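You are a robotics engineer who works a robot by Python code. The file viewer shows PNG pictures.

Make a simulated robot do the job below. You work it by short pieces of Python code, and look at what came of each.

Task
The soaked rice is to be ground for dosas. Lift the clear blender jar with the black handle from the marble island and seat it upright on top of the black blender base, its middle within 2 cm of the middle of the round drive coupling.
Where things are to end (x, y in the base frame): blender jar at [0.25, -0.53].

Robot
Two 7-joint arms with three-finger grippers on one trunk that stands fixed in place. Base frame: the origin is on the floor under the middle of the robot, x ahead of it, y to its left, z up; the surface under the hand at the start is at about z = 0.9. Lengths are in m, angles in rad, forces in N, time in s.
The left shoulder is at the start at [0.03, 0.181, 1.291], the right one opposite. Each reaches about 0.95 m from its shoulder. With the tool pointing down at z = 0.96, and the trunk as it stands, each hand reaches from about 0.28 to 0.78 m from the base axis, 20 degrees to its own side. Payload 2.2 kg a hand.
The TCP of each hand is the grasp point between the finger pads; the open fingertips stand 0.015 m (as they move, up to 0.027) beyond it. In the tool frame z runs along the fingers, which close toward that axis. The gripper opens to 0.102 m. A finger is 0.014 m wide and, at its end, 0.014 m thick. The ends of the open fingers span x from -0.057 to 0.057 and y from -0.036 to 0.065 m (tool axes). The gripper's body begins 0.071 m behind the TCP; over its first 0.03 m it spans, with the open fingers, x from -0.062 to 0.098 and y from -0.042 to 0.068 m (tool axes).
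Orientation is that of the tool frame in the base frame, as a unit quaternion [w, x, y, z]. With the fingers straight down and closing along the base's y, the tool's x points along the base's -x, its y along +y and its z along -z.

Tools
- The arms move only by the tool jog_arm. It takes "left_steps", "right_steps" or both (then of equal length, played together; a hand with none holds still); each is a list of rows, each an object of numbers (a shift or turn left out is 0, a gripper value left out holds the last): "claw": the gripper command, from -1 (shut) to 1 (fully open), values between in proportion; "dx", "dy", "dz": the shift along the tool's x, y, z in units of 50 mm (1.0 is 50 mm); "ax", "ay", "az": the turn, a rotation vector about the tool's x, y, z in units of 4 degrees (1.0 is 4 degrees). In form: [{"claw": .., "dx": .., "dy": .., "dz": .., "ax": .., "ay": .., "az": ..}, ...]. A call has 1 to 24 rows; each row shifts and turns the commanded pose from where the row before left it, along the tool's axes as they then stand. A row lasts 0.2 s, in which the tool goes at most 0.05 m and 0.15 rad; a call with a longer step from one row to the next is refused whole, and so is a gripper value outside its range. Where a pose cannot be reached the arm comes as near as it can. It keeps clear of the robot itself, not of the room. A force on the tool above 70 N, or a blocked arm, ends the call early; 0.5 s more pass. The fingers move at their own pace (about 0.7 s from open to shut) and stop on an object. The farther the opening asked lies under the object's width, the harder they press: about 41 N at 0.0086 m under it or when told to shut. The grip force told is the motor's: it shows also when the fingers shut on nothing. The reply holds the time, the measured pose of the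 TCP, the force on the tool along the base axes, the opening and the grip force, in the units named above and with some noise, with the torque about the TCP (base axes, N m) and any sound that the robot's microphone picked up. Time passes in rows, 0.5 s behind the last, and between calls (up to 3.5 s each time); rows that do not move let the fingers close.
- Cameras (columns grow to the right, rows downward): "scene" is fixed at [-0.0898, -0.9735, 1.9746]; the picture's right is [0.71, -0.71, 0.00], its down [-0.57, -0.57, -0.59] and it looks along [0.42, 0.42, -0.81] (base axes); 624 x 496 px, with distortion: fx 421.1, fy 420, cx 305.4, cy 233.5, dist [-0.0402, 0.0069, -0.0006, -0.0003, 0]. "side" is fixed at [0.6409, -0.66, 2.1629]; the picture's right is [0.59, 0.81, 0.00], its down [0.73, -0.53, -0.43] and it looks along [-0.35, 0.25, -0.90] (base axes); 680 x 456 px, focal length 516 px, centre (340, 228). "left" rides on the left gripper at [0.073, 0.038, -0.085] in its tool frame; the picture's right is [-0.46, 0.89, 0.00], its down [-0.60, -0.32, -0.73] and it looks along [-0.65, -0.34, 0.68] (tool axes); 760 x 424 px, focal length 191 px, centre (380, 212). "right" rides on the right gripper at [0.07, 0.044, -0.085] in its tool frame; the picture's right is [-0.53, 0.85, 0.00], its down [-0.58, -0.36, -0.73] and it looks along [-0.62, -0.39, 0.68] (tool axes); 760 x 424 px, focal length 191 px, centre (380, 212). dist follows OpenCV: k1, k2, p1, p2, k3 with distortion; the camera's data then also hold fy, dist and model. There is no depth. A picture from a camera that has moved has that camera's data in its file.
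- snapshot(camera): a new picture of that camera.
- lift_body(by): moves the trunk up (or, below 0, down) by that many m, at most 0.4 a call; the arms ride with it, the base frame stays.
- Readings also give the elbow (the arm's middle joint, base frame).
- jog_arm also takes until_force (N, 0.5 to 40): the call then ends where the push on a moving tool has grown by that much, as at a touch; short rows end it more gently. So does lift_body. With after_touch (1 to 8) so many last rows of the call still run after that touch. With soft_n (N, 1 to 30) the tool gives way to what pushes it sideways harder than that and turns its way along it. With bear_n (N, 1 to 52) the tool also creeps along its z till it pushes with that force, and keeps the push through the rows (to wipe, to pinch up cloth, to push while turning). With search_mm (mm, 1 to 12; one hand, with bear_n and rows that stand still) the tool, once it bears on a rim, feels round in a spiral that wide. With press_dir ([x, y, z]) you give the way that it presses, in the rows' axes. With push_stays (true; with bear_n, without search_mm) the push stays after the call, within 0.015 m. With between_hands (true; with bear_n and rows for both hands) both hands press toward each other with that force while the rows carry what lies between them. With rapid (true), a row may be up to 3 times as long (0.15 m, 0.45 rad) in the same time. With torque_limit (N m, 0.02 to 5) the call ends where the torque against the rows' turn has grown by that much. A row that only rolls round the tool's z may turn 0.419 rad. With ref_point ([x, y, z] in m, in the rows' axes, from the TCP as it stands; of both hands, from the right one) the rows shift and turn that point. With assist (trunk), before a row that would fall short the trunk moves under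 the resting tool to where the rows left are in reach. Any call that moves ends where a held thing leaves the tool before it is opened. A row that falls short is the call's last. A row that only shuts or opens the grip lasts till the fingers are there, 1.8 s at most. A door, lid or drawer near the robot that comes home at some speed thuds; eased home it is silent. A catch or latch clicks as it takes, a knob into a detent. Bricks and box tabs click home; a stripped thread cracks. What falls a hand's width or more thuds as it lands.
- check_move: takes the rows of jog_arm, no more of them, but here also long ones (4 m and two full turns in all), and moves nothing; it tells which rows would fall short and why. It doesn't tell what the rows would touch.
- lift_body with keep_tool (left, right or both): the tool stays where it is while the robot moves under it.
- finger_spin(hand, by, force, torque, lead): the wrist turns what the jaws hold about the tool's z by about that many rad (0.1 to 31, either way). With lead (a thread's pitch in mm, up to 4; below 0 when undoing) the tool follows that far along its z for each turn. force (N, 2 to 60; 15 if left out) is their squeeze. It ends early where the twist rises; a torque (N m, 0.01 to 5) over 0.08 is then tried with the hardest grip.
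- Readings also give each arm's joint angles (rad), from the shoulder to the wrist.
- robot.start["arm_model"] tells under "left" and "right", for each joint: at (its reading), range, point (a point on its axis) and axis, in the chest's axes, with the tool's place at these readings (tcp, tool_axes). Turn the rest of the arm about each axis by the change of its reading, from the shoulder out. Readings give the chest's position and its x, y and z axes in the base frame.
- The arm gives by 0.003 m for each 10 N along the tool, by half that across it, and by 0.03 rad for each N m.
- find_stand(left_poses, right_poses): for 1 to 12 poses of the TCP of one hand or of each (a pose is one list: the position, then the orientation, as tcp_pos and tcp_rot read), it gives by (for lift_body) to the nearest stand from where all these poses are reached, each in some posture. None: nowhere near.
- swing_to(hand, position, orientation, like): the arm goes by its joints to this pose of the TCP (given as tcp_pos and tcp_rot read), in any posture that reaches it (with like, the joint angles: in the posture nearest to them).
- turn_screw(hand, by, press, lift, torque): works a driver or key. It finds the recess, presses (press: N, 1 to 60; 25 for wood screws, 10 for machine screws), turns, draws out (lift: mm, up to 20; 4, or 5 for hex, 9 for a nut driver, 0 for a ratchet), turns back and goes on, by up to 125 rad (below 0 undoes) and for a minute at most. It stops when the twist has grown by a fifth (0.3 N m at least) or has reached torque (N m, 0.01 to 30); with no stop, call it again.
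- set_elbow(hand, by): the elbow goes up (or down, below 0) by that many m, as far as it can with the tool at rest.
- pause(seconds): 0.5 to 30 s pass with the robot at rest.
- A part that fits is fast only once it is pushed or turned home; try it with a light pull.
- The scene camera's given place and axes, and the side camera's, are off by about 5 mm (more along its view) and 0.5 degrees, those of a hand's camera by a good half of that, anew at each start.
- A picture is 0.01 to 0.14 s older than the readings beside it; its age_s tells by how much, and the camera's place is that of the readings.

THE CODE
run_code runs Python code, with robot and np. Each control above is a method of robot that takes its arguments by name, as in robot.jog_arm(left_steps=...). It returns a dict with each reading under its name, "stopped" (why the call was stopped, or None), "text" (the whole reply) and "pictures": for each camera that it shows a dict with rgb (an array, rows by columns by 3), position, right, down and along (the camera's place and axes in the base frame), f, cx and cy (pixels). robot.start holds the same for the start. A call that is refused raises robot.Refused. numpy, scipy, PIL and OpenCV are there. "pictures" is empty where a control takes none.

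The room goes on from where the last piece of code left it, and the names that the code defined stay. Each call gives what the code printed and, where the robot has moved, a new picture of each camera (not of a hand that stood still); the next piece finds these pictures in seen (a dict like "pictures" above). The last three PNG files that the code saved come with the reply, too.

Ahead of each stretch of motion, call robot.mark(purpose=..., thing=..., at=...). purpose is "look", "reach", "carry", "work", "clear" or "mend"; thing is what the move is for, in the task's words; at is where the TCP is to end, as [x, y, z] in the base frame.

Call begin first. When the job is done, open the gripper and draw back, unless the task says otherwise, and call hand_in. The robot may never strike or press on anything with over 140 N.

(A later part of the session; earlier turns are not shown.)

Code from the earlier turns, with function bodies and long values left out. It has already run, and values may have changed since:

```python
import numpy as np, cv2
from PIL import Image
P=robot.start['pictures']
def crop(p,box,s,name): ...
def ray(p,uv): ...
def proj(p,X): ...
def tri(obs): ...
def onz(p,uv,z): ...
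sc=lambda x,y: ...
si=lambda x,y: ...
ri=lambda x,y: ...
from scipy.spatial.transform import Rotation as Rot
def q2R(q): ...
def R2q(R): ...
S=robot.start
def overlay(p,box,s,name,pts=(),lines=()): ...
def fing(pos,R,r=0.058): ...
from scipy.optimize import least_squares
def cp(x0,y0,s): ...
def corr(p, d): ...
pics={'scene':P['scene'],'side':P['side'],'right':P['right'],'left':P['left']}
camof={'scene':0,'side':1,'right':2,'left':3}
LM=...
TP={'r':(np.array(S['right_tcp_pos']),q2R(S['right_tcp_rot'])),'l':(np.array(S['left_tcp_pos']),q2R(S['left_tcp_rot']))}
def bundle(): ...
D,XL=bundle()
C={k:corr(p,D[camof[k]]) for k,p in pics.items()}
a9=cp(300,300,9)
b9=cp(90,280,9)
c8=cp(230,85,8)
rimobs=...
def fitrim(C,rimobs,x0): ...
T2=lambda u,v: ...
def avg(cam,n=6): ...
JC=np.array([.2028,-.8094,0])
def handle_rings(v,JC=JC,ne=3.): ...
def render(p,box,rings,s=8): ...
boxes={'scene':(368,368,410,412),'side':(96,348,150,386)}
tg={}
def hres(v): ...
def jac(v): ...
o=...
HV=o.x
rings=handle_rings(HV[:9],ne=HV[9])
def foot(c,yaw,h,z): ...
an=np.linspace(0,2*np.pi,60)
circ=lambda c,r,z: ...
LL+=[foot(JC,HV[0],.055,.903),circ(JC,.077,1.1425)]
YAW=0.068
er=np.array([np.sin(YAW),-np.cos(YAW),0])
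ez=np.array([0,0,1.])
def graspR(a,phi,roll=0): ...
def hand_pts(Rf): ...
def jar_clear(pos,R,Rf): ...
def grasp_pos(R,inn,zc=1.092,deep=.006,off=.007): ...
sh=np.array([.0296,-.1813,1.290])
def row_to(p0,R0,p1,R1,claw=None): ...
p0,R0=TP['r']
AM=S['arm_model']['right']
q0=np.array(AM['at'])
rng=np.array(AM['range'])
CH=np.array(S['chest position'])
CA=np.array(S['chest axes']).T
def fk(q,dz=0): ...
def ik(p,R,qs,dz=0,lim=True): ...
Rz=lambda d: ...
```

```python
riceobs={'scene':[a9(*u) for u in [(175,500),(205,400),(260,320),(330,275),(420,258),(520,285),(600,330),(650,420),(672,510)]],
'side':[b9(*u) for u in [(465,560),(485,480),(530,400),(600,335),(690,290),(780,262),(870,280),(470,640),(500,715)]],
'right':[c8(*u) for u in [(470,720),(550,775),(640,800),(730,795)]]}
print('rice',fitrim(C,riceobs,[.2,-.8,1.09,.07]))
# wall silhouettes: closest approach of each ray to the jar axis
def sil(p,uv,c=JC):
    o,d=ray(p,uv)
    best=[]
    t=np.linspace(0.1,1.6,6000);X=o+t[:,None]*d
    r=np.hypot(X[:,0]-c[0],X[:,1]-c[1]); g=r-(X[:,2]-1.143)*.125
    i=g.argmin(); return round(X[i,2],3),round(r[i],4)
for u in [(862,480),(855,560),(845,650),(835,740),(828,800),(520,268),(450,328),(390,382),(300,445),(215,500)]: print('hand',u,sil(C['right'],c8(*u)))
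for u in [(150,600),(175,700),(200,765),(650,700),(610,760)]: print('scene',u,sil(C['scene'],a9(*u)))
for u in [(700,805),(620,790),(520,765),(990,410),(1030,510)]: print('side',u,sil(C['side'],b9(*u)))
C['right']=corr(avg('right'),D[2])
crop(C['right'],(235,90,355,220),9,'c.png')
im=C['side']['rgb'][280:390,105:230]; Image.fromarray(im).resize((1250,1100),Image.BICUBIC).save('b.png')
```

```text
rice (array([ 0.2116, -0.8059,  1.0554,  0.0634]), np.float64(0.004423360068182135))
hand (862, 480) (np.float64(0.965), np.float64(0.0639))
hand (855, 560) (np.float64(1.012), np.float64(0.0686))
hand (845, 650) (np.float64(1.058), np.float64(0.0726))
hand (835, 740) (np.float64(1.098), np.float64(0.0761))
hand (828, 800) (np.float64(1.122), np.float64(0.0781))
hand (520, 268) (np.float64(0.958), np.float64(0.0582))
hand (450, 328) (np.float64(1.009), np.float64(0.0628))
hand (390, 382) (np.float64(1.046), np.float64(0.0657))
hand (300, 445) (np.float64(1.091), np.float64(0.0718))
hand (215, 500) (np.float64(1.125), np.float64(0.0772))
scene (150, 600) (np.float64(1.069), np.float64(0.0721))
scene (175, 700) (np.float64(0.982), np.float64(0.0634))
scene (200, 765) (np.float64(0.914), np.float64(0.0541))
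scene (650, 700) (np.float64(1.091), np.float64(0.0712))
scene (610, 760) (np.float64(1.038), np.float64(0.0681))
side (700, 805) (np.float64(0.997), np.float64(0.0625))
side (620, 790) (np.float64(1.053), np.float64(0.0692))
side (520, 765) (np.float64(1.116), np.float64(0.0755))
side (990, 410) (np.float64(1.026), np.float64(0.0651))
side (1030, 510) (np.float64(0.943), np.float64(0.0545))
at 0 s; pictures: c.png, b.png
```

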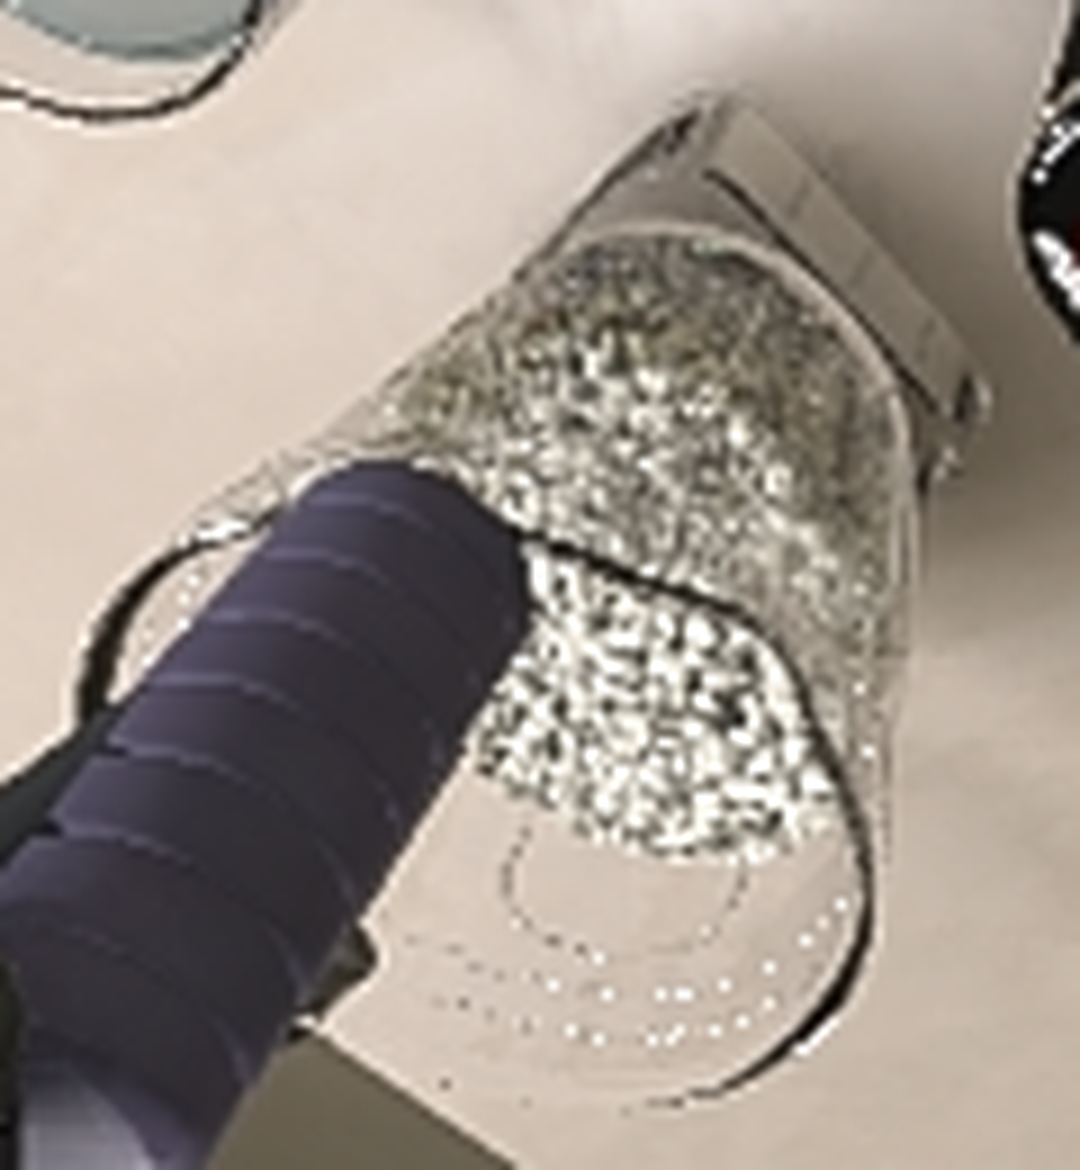

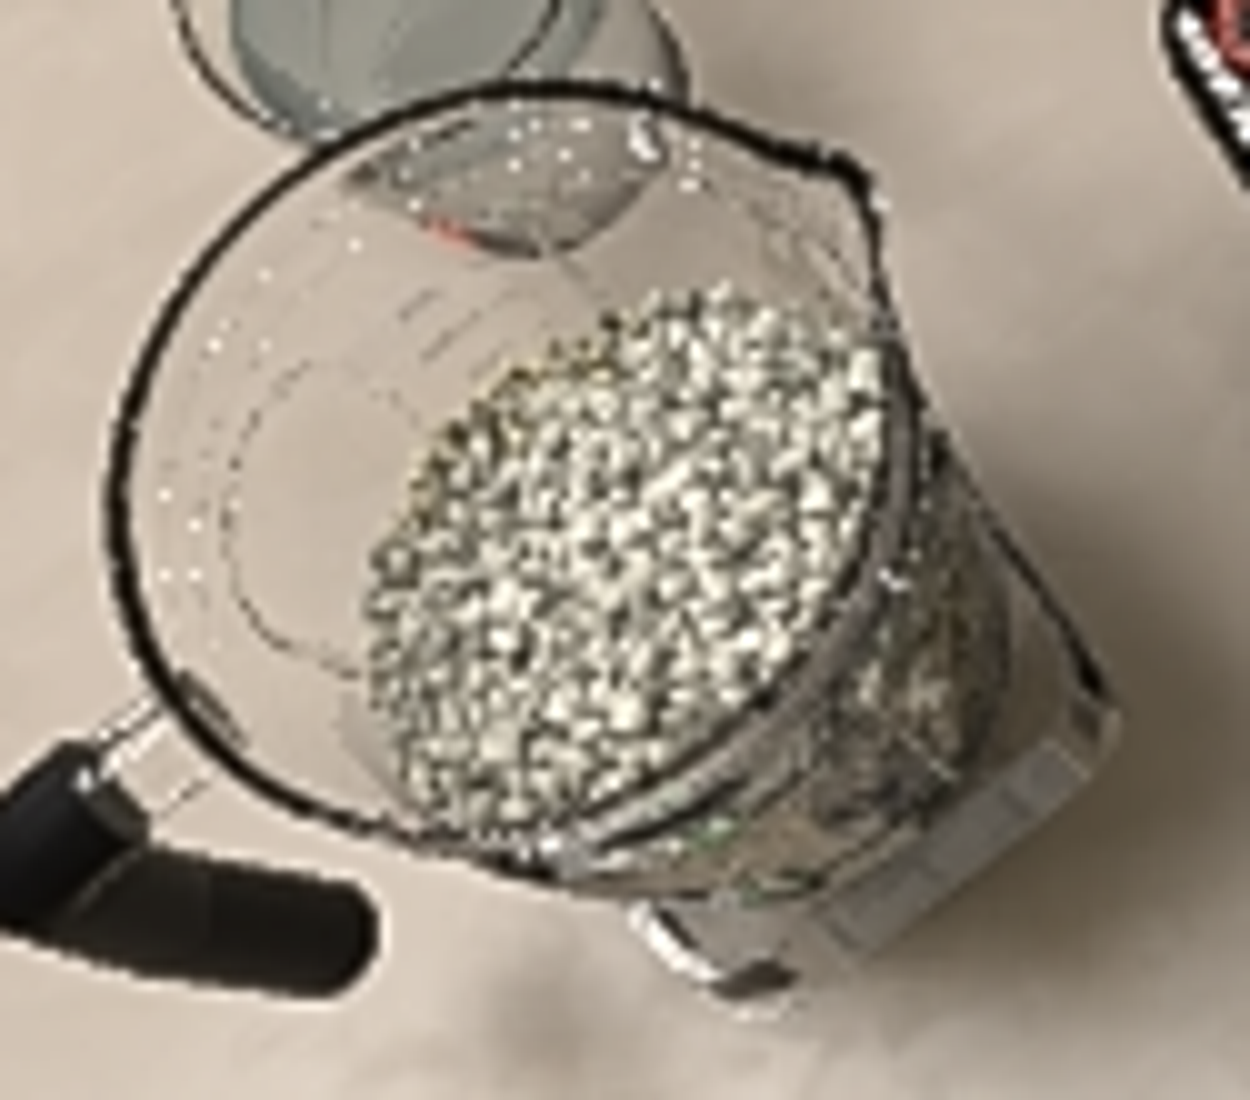

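```python
def rows_from(poses,claws=None):
    return [row_to(*poses[i],*poses[i+1],None if claws is None else claws[i]) for i in range(len(poses)-1)]
def bez(ctrl,n,ease=True):
    ctrl=np.array(ctrl,float); t=np.linspace(0,1,400)[:,None]
    from math import comb
    k=len(ctrl)-1; X=sum(comb(k,i)*t**i*(1-t)**(k-i)*ctrl[i] for i in range(k+1))
    s=np.r_[0,np.cumsum(np.linalg.norm(np.diff(X,axis=0),axis=1))]; s/=s[-1]
    u=np.linspace(0,1,n+1); u=.25*u+.75*(3*u**2-2*u**3) if ease else u
    return np.stack([np.interp(u,s,X[:,j]) for j in range(3)],1),u
def slerp(Ra,Rb,u): return Ra@Rot.from_rotvec(Rot.from_matrix(Ra.T@Rb).as_rotvec()*u).as_matrix()
AZ=np.radians(150); out=np.array([np.cos(AZ),np.sin(AZ),0]); tan=np.cross(ez,out)
Rdown=np.diag([-1.,1,-1])
RG=Rot.from_rotvec(tan*np.radians(6)).as_matrix()@Rdown
print('tool z',RG[:,2],'inward',-out)
rimpt=JC+.077*out+1.143*ez
inn_t=RG@np.array([np.cos(np.radians(210)),np.sin(np.radians(210)),0])
PG=rimpt+.028*RG[:,2]-.003*inn_t
PPRE=PG-.072*RG[:,2]
print(PG,PPRE)
COUP=XL['coupling']
Rturn=Rot.from_rotvec([0,0,-YAW]).as_matrix()
RP=Rturn@RG; PP=np.array([COUP[0],COUP[1],.2])+Rturn@(PG-JC)
way=[(p0,R0),(PPRE,RG),(PG,RG),(PG+[0,.01,.12],RG),(PG+[.01,.06,.25],RG),(PP+[0,0,.05],RP),(PP,RP),(PP-.09*RP[:,2],RP),(PP+[-.08,0,.13],RP)]
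print(PP,robot.check_move(right_steps=rows_from(way))['text'])
q=q0
for p,R in way:
    q,e1,e2=ik(p,R,q);print(p,q,round(e1,4),fk(q)[2][3])
```

```text
tool z [ 0.0905 -0.0523 -0.9945] inward [ 0.866 -0.5   -0.   ]
[ 0.1361 -0.7709  1.1148] [ 0.1295 -0.7671  1.1864]
[ 0.1893 -0.4907  1.3148] every row is in reach
[ 0.1652 -0.5885  1.3449] [ 1.1264 -0.3093  0.2556  1.6221 -0.1564  1.2609 -1.1018] 0.0 [ 0.0171 -0.2826  1.644 ]
[ 0.1295 -0.7671  1.1864] [ 1.4125  0.1954  0.2796  1.2618  0.0333  0.9937 -1.4411] 0.0 [ 0.0542 -0.4399  1.5498]
[ 0.1361 -0.7709  1.1148] [ 1.4087  0.2784  0.3327  1.2554  0.0347  0.8639 -1.442 ] 0.0 [ 0.0603 -0.4643  1.5183]
[ 0.1361 -0.7609  1.2348] [ 1.3918  0.1491  0.2423  1.252   0.0222  1.0863 -1.4142] 0.0 [ 0.0535 -0.4234  1.5674]
[ 0.1461 -0.7109  1.3648] [ 1.3255 -0.0176  0.1528  1.2717 -0.0071  1.3224 -1.3414] 0.0 [ 0.0441 -0.3617  1.6154]
[ 0.1893 -0.4907  1.3648] [ 0.8953 -0.5673  0.2547  1.8842 -0.1942  1.1982 -0.806 ] 0.0 [-0.0467 -0.2111  1.6492]
[ 0.1893 -0.4907  1.3148] [ 0.9405 -0.5687  0.3187  1.9592 -0.1887  1.0545 -0.826 ] 0.0 [-0.0354 -0.2171  1.6479]
[ 0.1815 -0.4855  1.4043] [ 0.8686 -0.5799  0.2094  1.8308 -0.1971  1.3125 -0.8013] 0.0 [-0.0575 -0.2028  1.6492]
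[ 0.1093 -0.4907  1.4448] [ 1.1843 -0.6348  0.1476  1.7947 -0.0696  1.4223 -1.1359] 0.0 [-0.0326 -0.1522  1.6561]
at 0 s; pictures: scene, side
```

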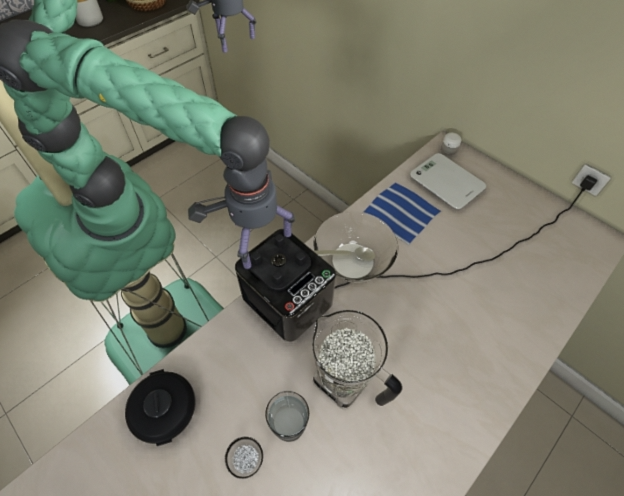

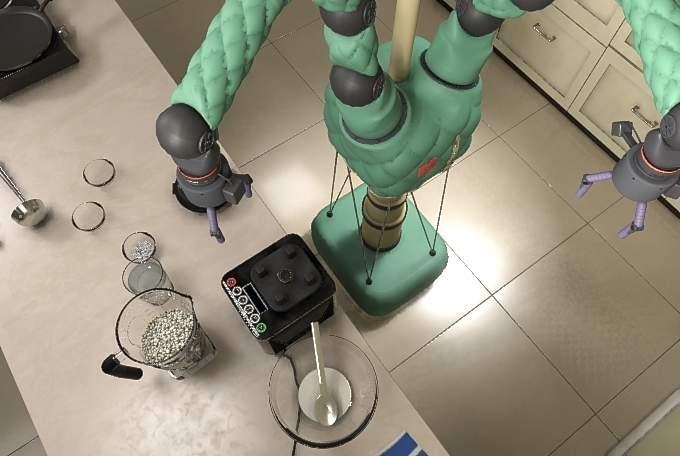

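```python
def pose(r): return np.array(r['right_tcp_pos']),q2R(r['right_tcp_rot'])
def show(r):
    print('stopped',r['stopped']);print('\n'.join(l for l in r['text'].split('\n') if not l.startswith('left')))
X,u=bez([p0,PPRE-.07*RG[:,2],PPRE],10)
poses=[(x,slerp(R0,RG,t)) for x,t in zip(X,u)]
robot.mark(purpose='reach',thing='blender jar',at=[float(v) for v in PG])
r=robot.jog_arm(right_steps=rows_from(poses,np.linspace(.9,0.05,10)))
show(r); p,R=pose(r); print(p-PPRE,np.degrees(Rot.from_matrix(R@RG.T).as_rotvec()))
```

```text
stopped None
clock: 3.3
right_tcp_pos: [0.1301, -0.7652, 1.1873]
right_tcp_rot: [0.045, -0.001, 0.999, -0.026]
right_contact_force: [0.2, 0.1, 0.0]
right_torque: [0.0, -0.04, 0.01]
right_width: 0.0517
right_gripper_force: 0.1
right_joint angles: [1.415, 0.173, 0.291, 1.271, 0.037, 0.995, -1.449]
right_elbow: [0.0546, -0.4349, 1.5532]
right joints allow a turn about the tool's z of: [4.363, -1.571]
trunk travel left (down, up): [-0.375, 0.165]
chest position: [0.0022, -0.0039, 1.29]
chest axes: [[1.0, 0.0, -0.0022], [0.0, 1.0, 0.0023], [0.0022, -0.0023, 1.0]]
[0.0006 0.0019 0.0009] [0.0151 0.042  0.1143]
at 3 s; pictures: scene, right, side
```

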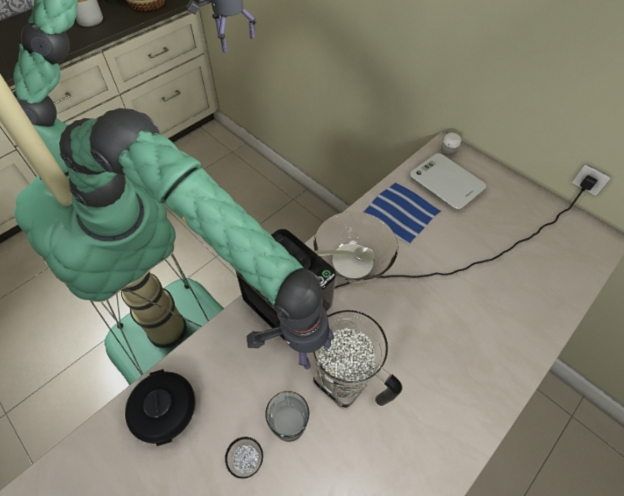

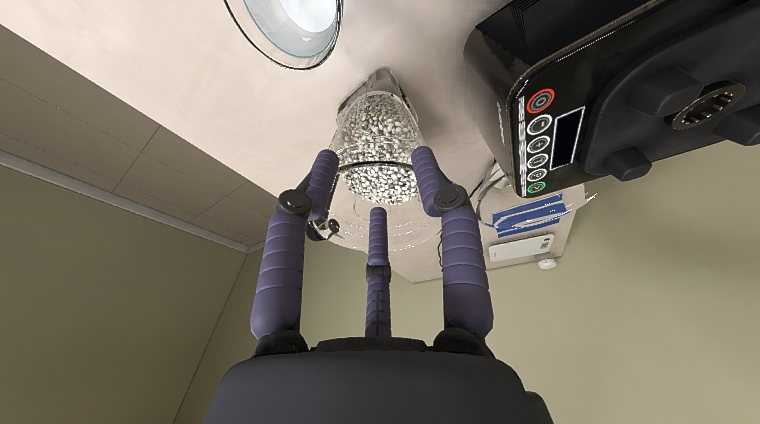

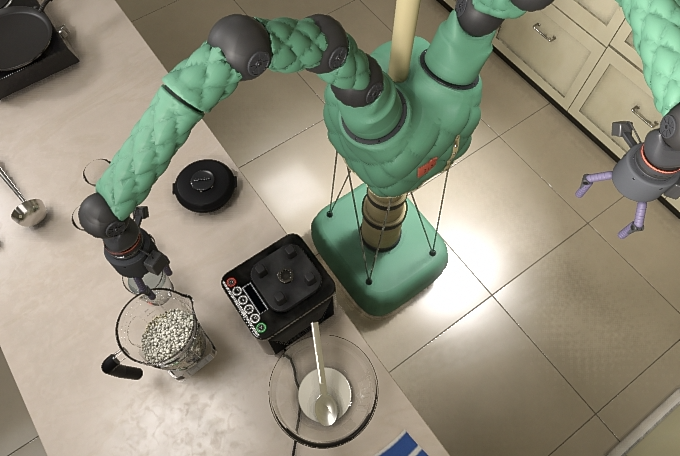

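```python
H1raw=avg('right'); H1=corr(H1raw,D[2]); pose1=(p,R)
LL=[foot(JC,YAW,.054,.903),circ(JC,.077,1.143)]+[np.vstack([g,g[:1]]) for g in rings]
overlay(H1,(290,55,470,260),6,'a.png',[],LL)
overlay(H1,(460,0,760,215),5,'b.png',[XL[k] for k in('coupling','red','b1','b2','b3','b4','green','p1','p2','p3','p4')],[])
crop(H1,(290,55,470,260),6,'c.png')
```

```text
at 3 s; pictures: a.png, b.png, c.png
```

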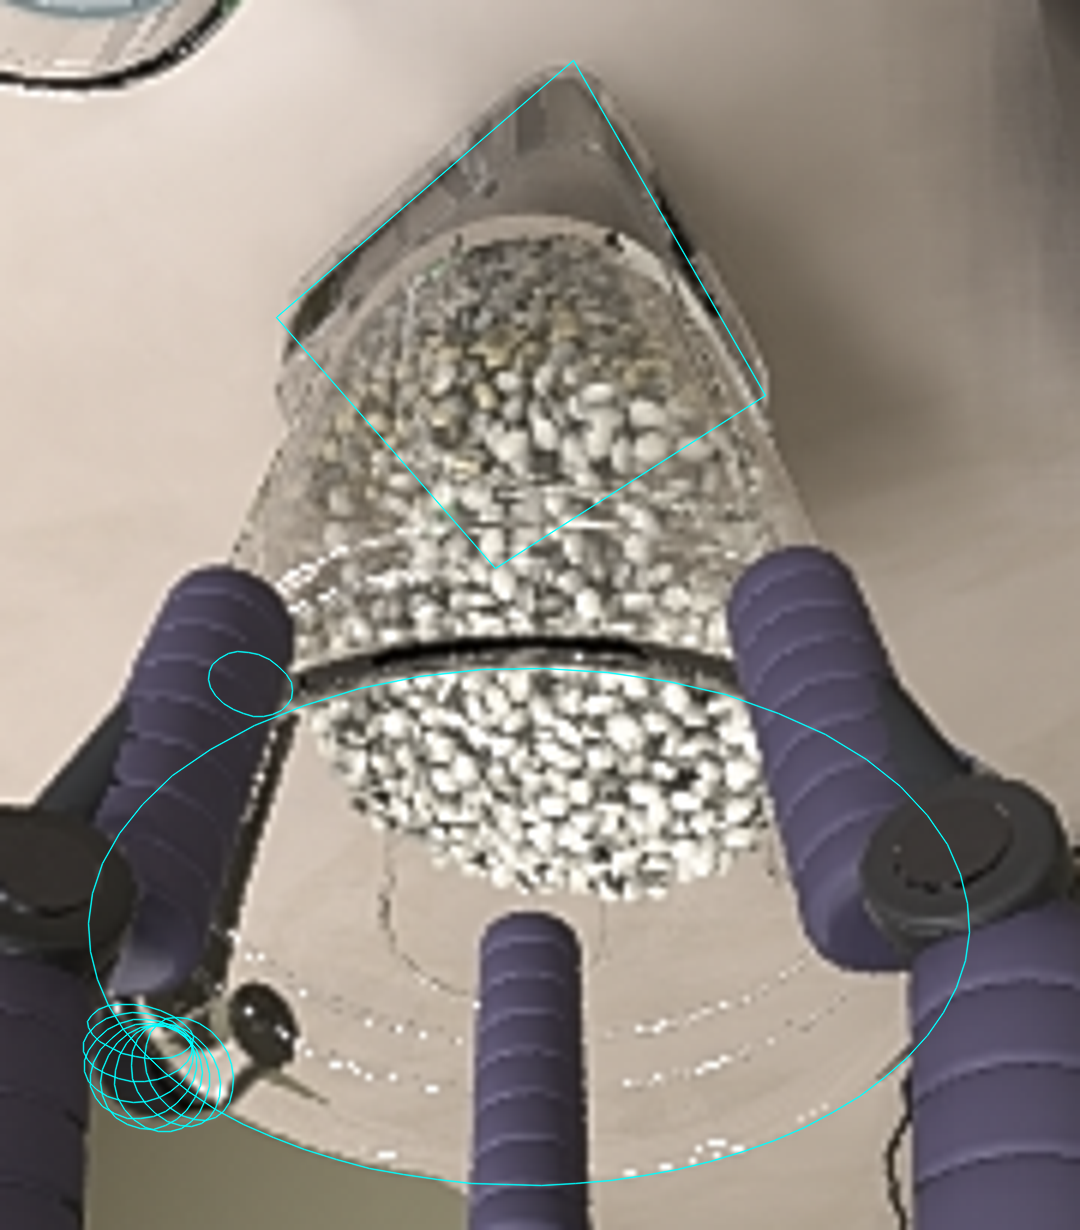

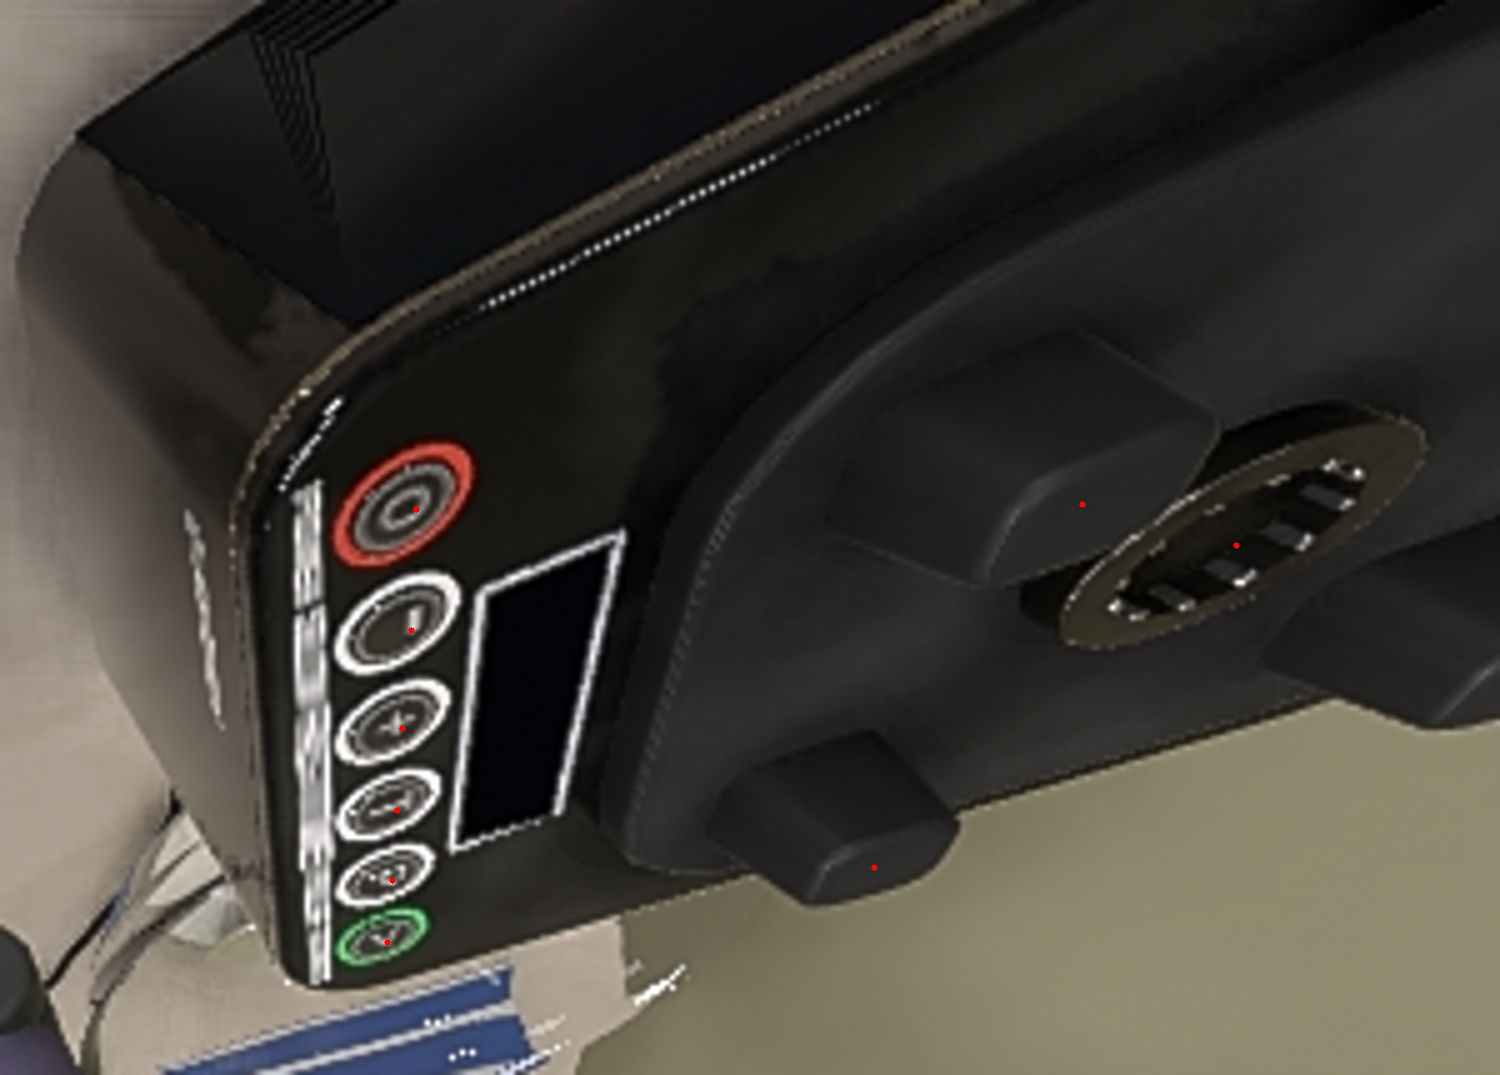

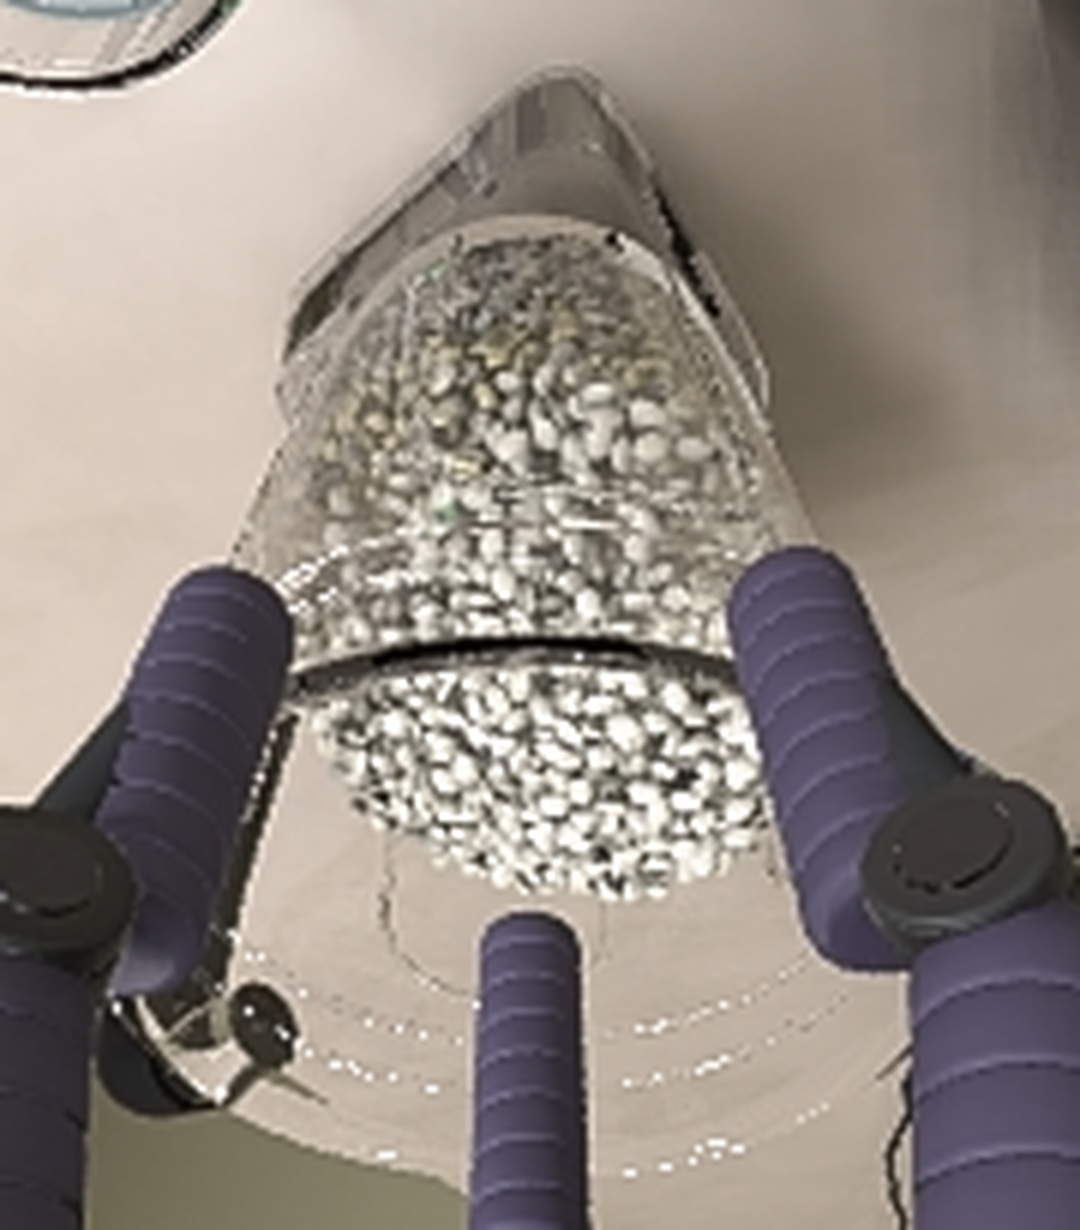

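```python
h5=cp(460,0,5);h6=cp(290,55,6)
pics['h1']=H1raw;camof['h1']=2
for k,uv in dict(red=(408,505),b1=(400,623),b2=(396,722),b3=(391,804),b4=(387,876),green=(383,937),coupling=(1243,530),p1=(1100,503),p2=(886,862)).items(): LM[k]['h1']=h5(*uv)
D,XL=bundle(); print(D)
for k in ('coupling','p1','p2','p3','p4','red','green','towel1'): print(k,XL[k])
Cs={k:corr(pp,D[camof[k]]) for k,pp in pics.items()}
rimobs['h1']=[h6(*u) for u in [(305,686),(400,660),(520,650),(640,660),(730,678),(880,1078),(225,1108),(330,1160)]]
rim,e=fitrim(Cs,rimobs,[.2,-.8,1.15,.07]);print(rim,e)
for c,Ls in rimobs.items():
    print(c,np.array([np.hypot(*(onz(Cs[c],uv,rim[2])[:2]-rim[:2]))-rim[3] for uv in Ls]))
# foot edges on the counter
for z in (.9,.904):
  print(z)
  for c,f,Ls in [('h1',h6,[(305,283),(420,180),(530,82),(610,95),(680,215),(762,360)]),('scene',a9,[(135,750),(250,850),(365,955),(455,945),(530,860),(600,765)]),('side',b9,[(860,895),(1000,790),(1125,695),(1135,620),(1040,490)])]:
    print(c,[((onz(Cs[c],f(*u),z)-[rim[0],rim[1],0])@Rot.from_rotvec([0,0,YAW]).as_matrix())[:2] for u in Ls])
# pegs
for u in [(1075,330),(830,528),(895,405)]: print('peg1 foot',onz(Cs['h1'],h5(*u),1.103))
for u in [(1215,430),(985,585),(1030,485),(1180,510)]: print('peg1 top',onz(Cs['h1'],h5(*u),XL['p1'][2]))
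```

```text
rms 0.45920955809681757 max 2.806403525517453 [0.0579 0.0084]
[[ 0.     -0.0042 -0.0117 -0.006  -0.      0.0023]
 [-0.0006  0.0016 -0.0064 -0.     -0.0037 -0.0031]
 [ 0.0019 -0.0018  0.0034 -0.0005  0.006   0.0022]
 [-0.0015 -0.0001 -0.0008  0.0022  0.0001  0.0001]]
coupling [ 0.2523 -0.5334  1.1056]
p1 [ 0.2148 -0.5722  1.122 ]
p2 [ 0.2915 -0.572   1.1215]
p3 [ 0.2148 -0.4966  1.122 ]
p4 [ 0.2919 -0.4955  1.1208]
red [ 0.1905 -0.6376  1.0884]
green [ 0.3152 -0.6378  1.087 ]
towel1 [ 0.8366 -0.4854  0.9027]
[ 0.2021 -0.8103  1.1407  0.0776] 0.002761926355363181
scene [-0.0009 -0.0004 -0.0001 -0.0001 -0.0009 -0.001  -0.0002  0.0007  0.0004
  0.0006 -0.0006 -0.      0.0006 -0.0006]
side [-0.0012 -0.0005 -0.0002  0.0002 -0.0002  0.0001  0.0002  0.0005 -0.0003
 -0.0007 -0.0001 -0.0001  0.0003]
right [-0.0019 -0.0013  0.0001 -0.0001 -0.001   0.0013]
h1 [ 0.0006  0.0009  0.0009  0.0008  0.0012  0.0013 -0.0011  0.0027]
0.9
h1 [array([-0.0553, -0.04  ]), array([-0.0557,  0.005 ]), array([-0.056 ,  0.0429]), array([-0.0413,  0.0583]), array([-0.0058,  0.0587]), array([0.0446, 0.0587])]
scene [array([-0.0536,  0.0455]), array([-0.0535,  0.0034]), array([-0.0547, -0.0384]), array([-0.0363, -0.0555]), array([-0.0045, -0.0571]), array([ 0.0293, -0.0562])]
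side [array([ 0.0553, -0.0403]), array([0.0559, 0.0034]), array([0.0561, 0.0433]), array([0.0409, 0.0566]), array([-0.0057,  0.0562])]
0.904
h1 [array([-0.0562, -0.0384]), array([-0.0567,  0.0061]), array([-0.0569,  0.0436]), array([-0.0423,  0.0588]), array([-0.0072,  0.0592]), array([0.0426, 0.0592])]
scene [array([-0.0544,  0.0448]), array([-0.0545,  0.0029]), array([-0.0556, -0.0388]), array([-0.0373, -0.0558]), array([-0.0057, -0.0574]), array([ 0.0281, -0.0565])]
side [array([ 0.0567, -0.0397]), array([0.0571, 0.0037]), array([0.0573, 0.0435]), array([0.0422, 0.0568]), array([-0.0043,  0.0564])]
peg1 foot [ 0.2011 -0.5672  1.103 ]
peg1 foot [ 0.2193 -0.587   1.103 ]
peg1 foot [ 0.2006 -0.5849  1.103 ]
peg1 top [ 0.2095 -0.5641  1.122 ]
peg1 top [ 0.2229 -0.5805  1.122 ]
peg1 top [ 0.2063 -0.5814  1.122 ]
peg1 top [ 0.2223 -0.5621  1.122 ]
at 3 s; pictures: none, as the robot has not moved
```

```python
JC=np.array([.2021,-.8098,0]);ZR=1.141
rimpt=JC+.077*out+ZR*ez
PG=rimpt+.028*RG[:,2]-.003*inn_t
X,u=bez([p,PG-.04*RG[:,2],PG],5)
poses=[(x,slerp(R,RG,t)) for x,t in zip(X,u)]
robot.mark(purpose='reach',thing='blender jar',at=[float(v) for v in PG])
r=robot.jog_arm(right_steps=rows_from(poses)+[{'claw':-1.}])
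show(r); p,R=pose(r); print(PG,p-PG,np.degrees(Rot.from_matrix(R@RG.T).as_rotvec()))
```

```text
stopped None
clock: 5.7
right_tcp_pos: [0.1359, -0.7732, 1.1144]
right_tcp_rot: [0.046, -0.002, 0.999, -0.027]
right_contact_force: [2.5, -1.5, 0.2]
right_torque: [-0.02, -0.02, 0.11]
right_width: 0.0061
right_gripper_force: 41.2
right_joint angles: [1.415, 0.265, 0.344, 1.257, 0.045, 0.86, -1.459]
right_elbow: [0.0612, -0.4611, 1.5194]
right joints allow a turn about the tool's z of: [4.363, -1.571]
trunk travel left (down, up): [-0.375, 0.165]
chest position: [0.0026, -0.0042, 1.29]
chest axes: [[1.0, 0.0001, -0.0025], [-0.0001, 1.0, 0.0026], [0.0025, -0.0026, 1.0]]
[ 0.1354 -0.7713  1.1128] [ 0.0005 -0.0019  0.0016] [-0.1044 -0.0694  0.2265]
at 6 s; pictures: scene, right, side
```

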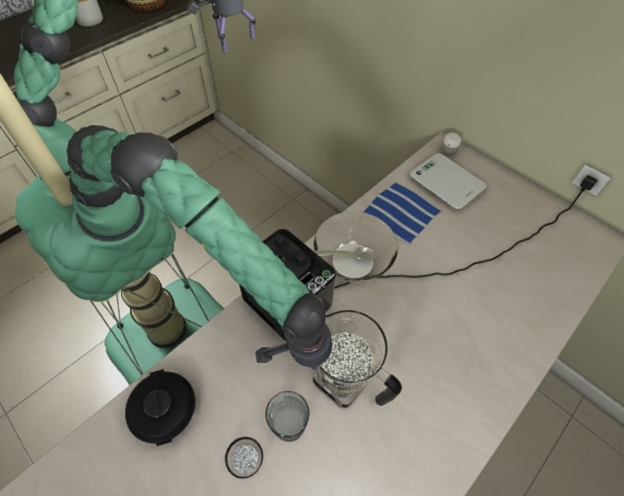

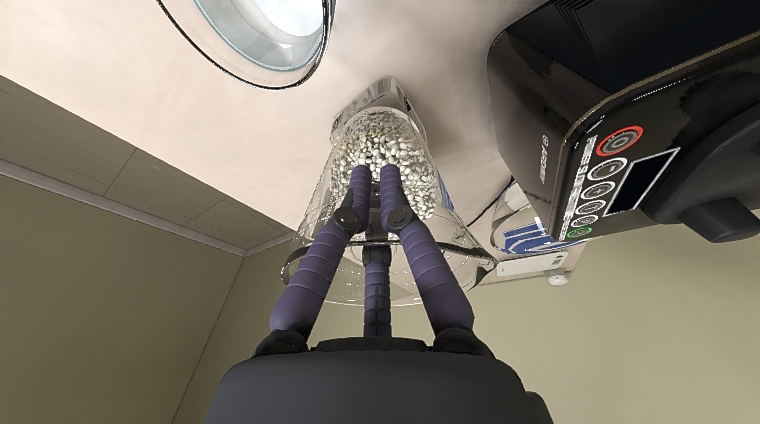

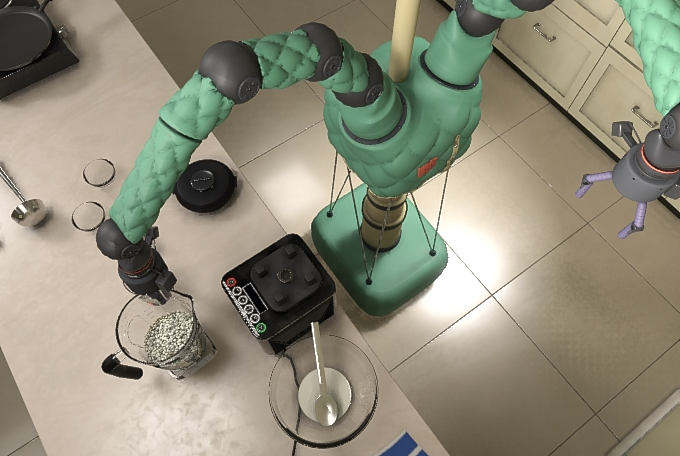

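```python
H2raw=avg('right'); pose2=(p,R); sc2=avg('scene'); si2=avg('side')
robot.mark(purpose='carry',thing='blender jar',at=[float(v) for v in PP])
poses=[(p+[0,0,h],R) for h in (0,.005,.014,.025,.032)]
r=robot.jog_arm(right_steps=rows_from(poses))
show(r); p,R=pose(r); print(p-pose2[0],np.degrees(Rot.from_matrix(R@pose2[1].T).as_rotvec()))
H3raw=avg('right'); pose3=(p,R)
a=np.hstack([H2raw['rgb'][60:320,270:510],H3raw['rgb'][60:320,270:510]])
Image.fromarray(a).resize((a.shape[1]*3,a.shape[0]*3),Image.BICUBIC).save('a.png')
```

```text
stopped None
clock: 8.8
right_tcp_pos: [0.1347, -0.7728, 1.1449]
right_tcp_rot: [0.045, -0.001, 0.999, -0.026]
right_contact_force: [0.2, 0.2, -16.8]
right_torque: [0.79, 1.12, 0.0]
right_width: 0.0057
right_gripper_force: 40.8
right_joint angles: [1.415, 0.222, 0.323, 1.265, 0.038, 0.916, -1.449]
right_elbow: [0.0586, -0.4524, 1.5379]
right joints allow a turn about the tool's z of: [4.363, -1.571]
trunk travel left (down, up): [-0.375, 0.165]
chest position: [0.0028, -0.0045, 1.2897]
chest axes: [[1.0, 0.0, -0.0027], [0.0, 1.0, 0.0042], [0.0027, -0.0042, 1.0]]
[-0.0012  0.0004  0.0305] [ 0.1194  0.1115 -0.1122]
at 10 s; pictures: scene, right, side, a.png
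```

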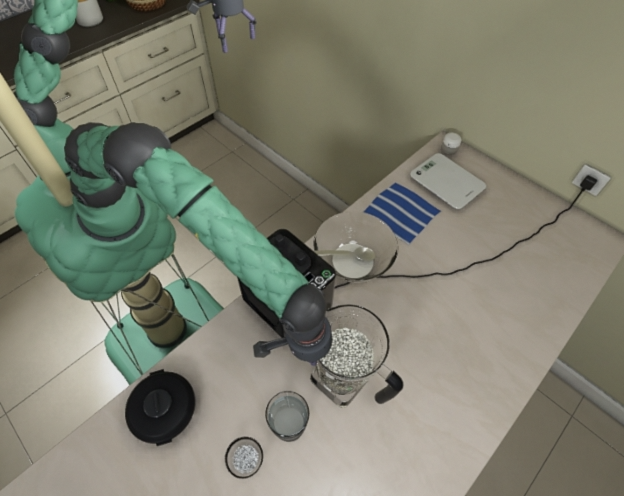

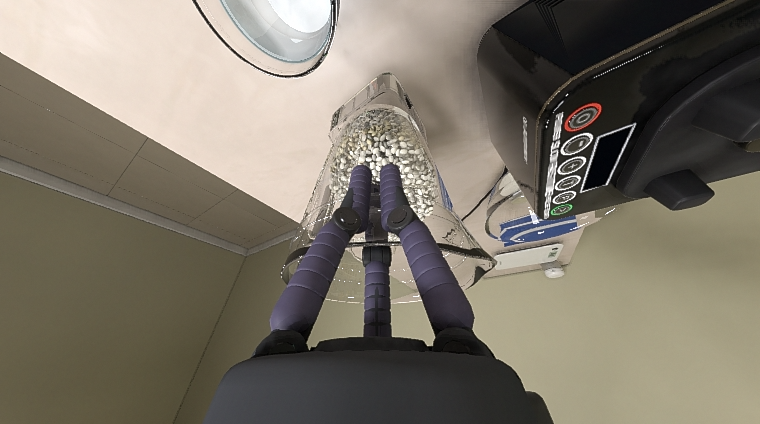

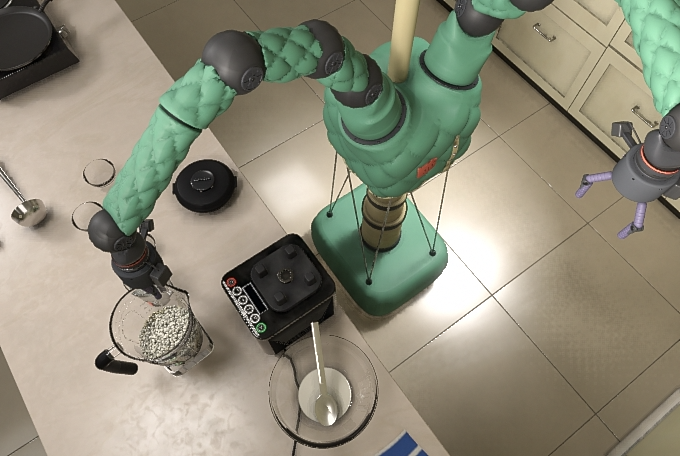

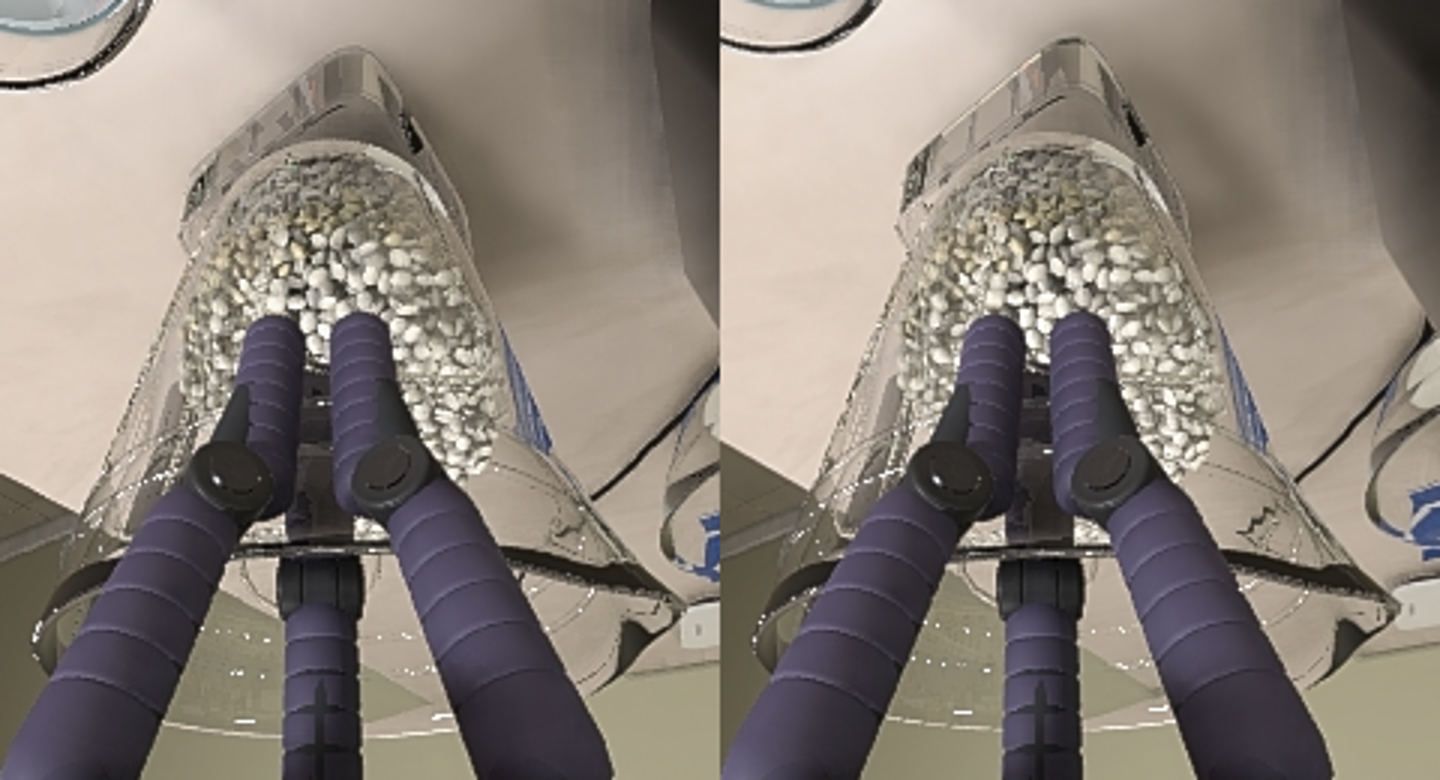

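```python
def rsq(h,rc,z,n=6):
    o=[]
    for k in range(4):
        for a in np.linspace(0,np.pi/2,n):
            b=a+k*np.pi/2; c=np.array([np.cos(np.pi/4+k*np.pi/2),np.sin(np.pi/4+k*np.pi/2)])*np.sqrt(2)*(h-rc)
            o.append([c[0]+rc*np.cos(b),c[1]+rc*np.sin(b),z])
    return np.array(o+o[:1])
J0=(np.array([JC[0],JC[1],.900]),Rot.from_rotvec([0,0,YAW]).as_matrix())
Cs['scene']=corr(C['scene']|{k:P['scene'][k] for k in('position','right','down','along')},D[0])
Cs['side']=corr(C['side']|{k:P['side'][k] for k in('position','right','down','along')},D[1])
C=Cs
_hr=handle_rings
handle_rings=lambda v,ne=3.:_hr(v,JC,ne)
o=least_squares(hres,HV,jac=jac,x_scale=[.02]+[.002]*8+[.5],loss='soft_l1',f_scale=.3);HV=o.x;print(HV)
HR=[(g-J0[0])@J0[1] for g in handle_rings(HV[:9],ne=HV[9])]
RIM=circ([0,0],.0772,.241);FOOT=rsq(.056,.012,0);FOOT2=rsq(.056,.012,.03)
def jar_lines(J): return [J[0]+x@J[1].T for x in [RIM,FOOT]+[np.vstack([g,g[:1]]) for g in (HR[0],HR[4],HR[-2],HR[-1])]]
def carried(J,pa,pb): 
    dR=pb[1]@pa[1].T; return (pb[0]+dR@(J[0]-pa[0]),dR@J[1])
def box_of(pp,J,m=8):
    U=proj(pp,np.vstack(jar_lines(J))); return tuple(int(v) for v in (*(U.min(0)-m),*(U.max(0)+m)))
sc3=corr(avg('scene'),D[0]);si3=corr(avg('side'),D[1])
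J3=carried(J0,pose2,pose3)
bs,bi=box_of(sc3,J3),box_of(si3,J3);print(bs,bi)
overlay(sc3,bs,9,'a.png',[],jar_lines(J3));overlay(si3,bi,9,'b.png',[],jar_lines(J3))
s2=corr(si2,D[1]);overlay(s2,box_of(s2,J0),9,'c.png',[],jar_lines(J0))
```

```text
[0.0695 0.0999 1.1195 0.1238 0.0195 0.109  0.9768 0.0259 0.0248 2.1226]
(304, 296, 411, 413) (87, 274, 222, 386)
at 10 s; pictures: a.png, b.png, c.png
```

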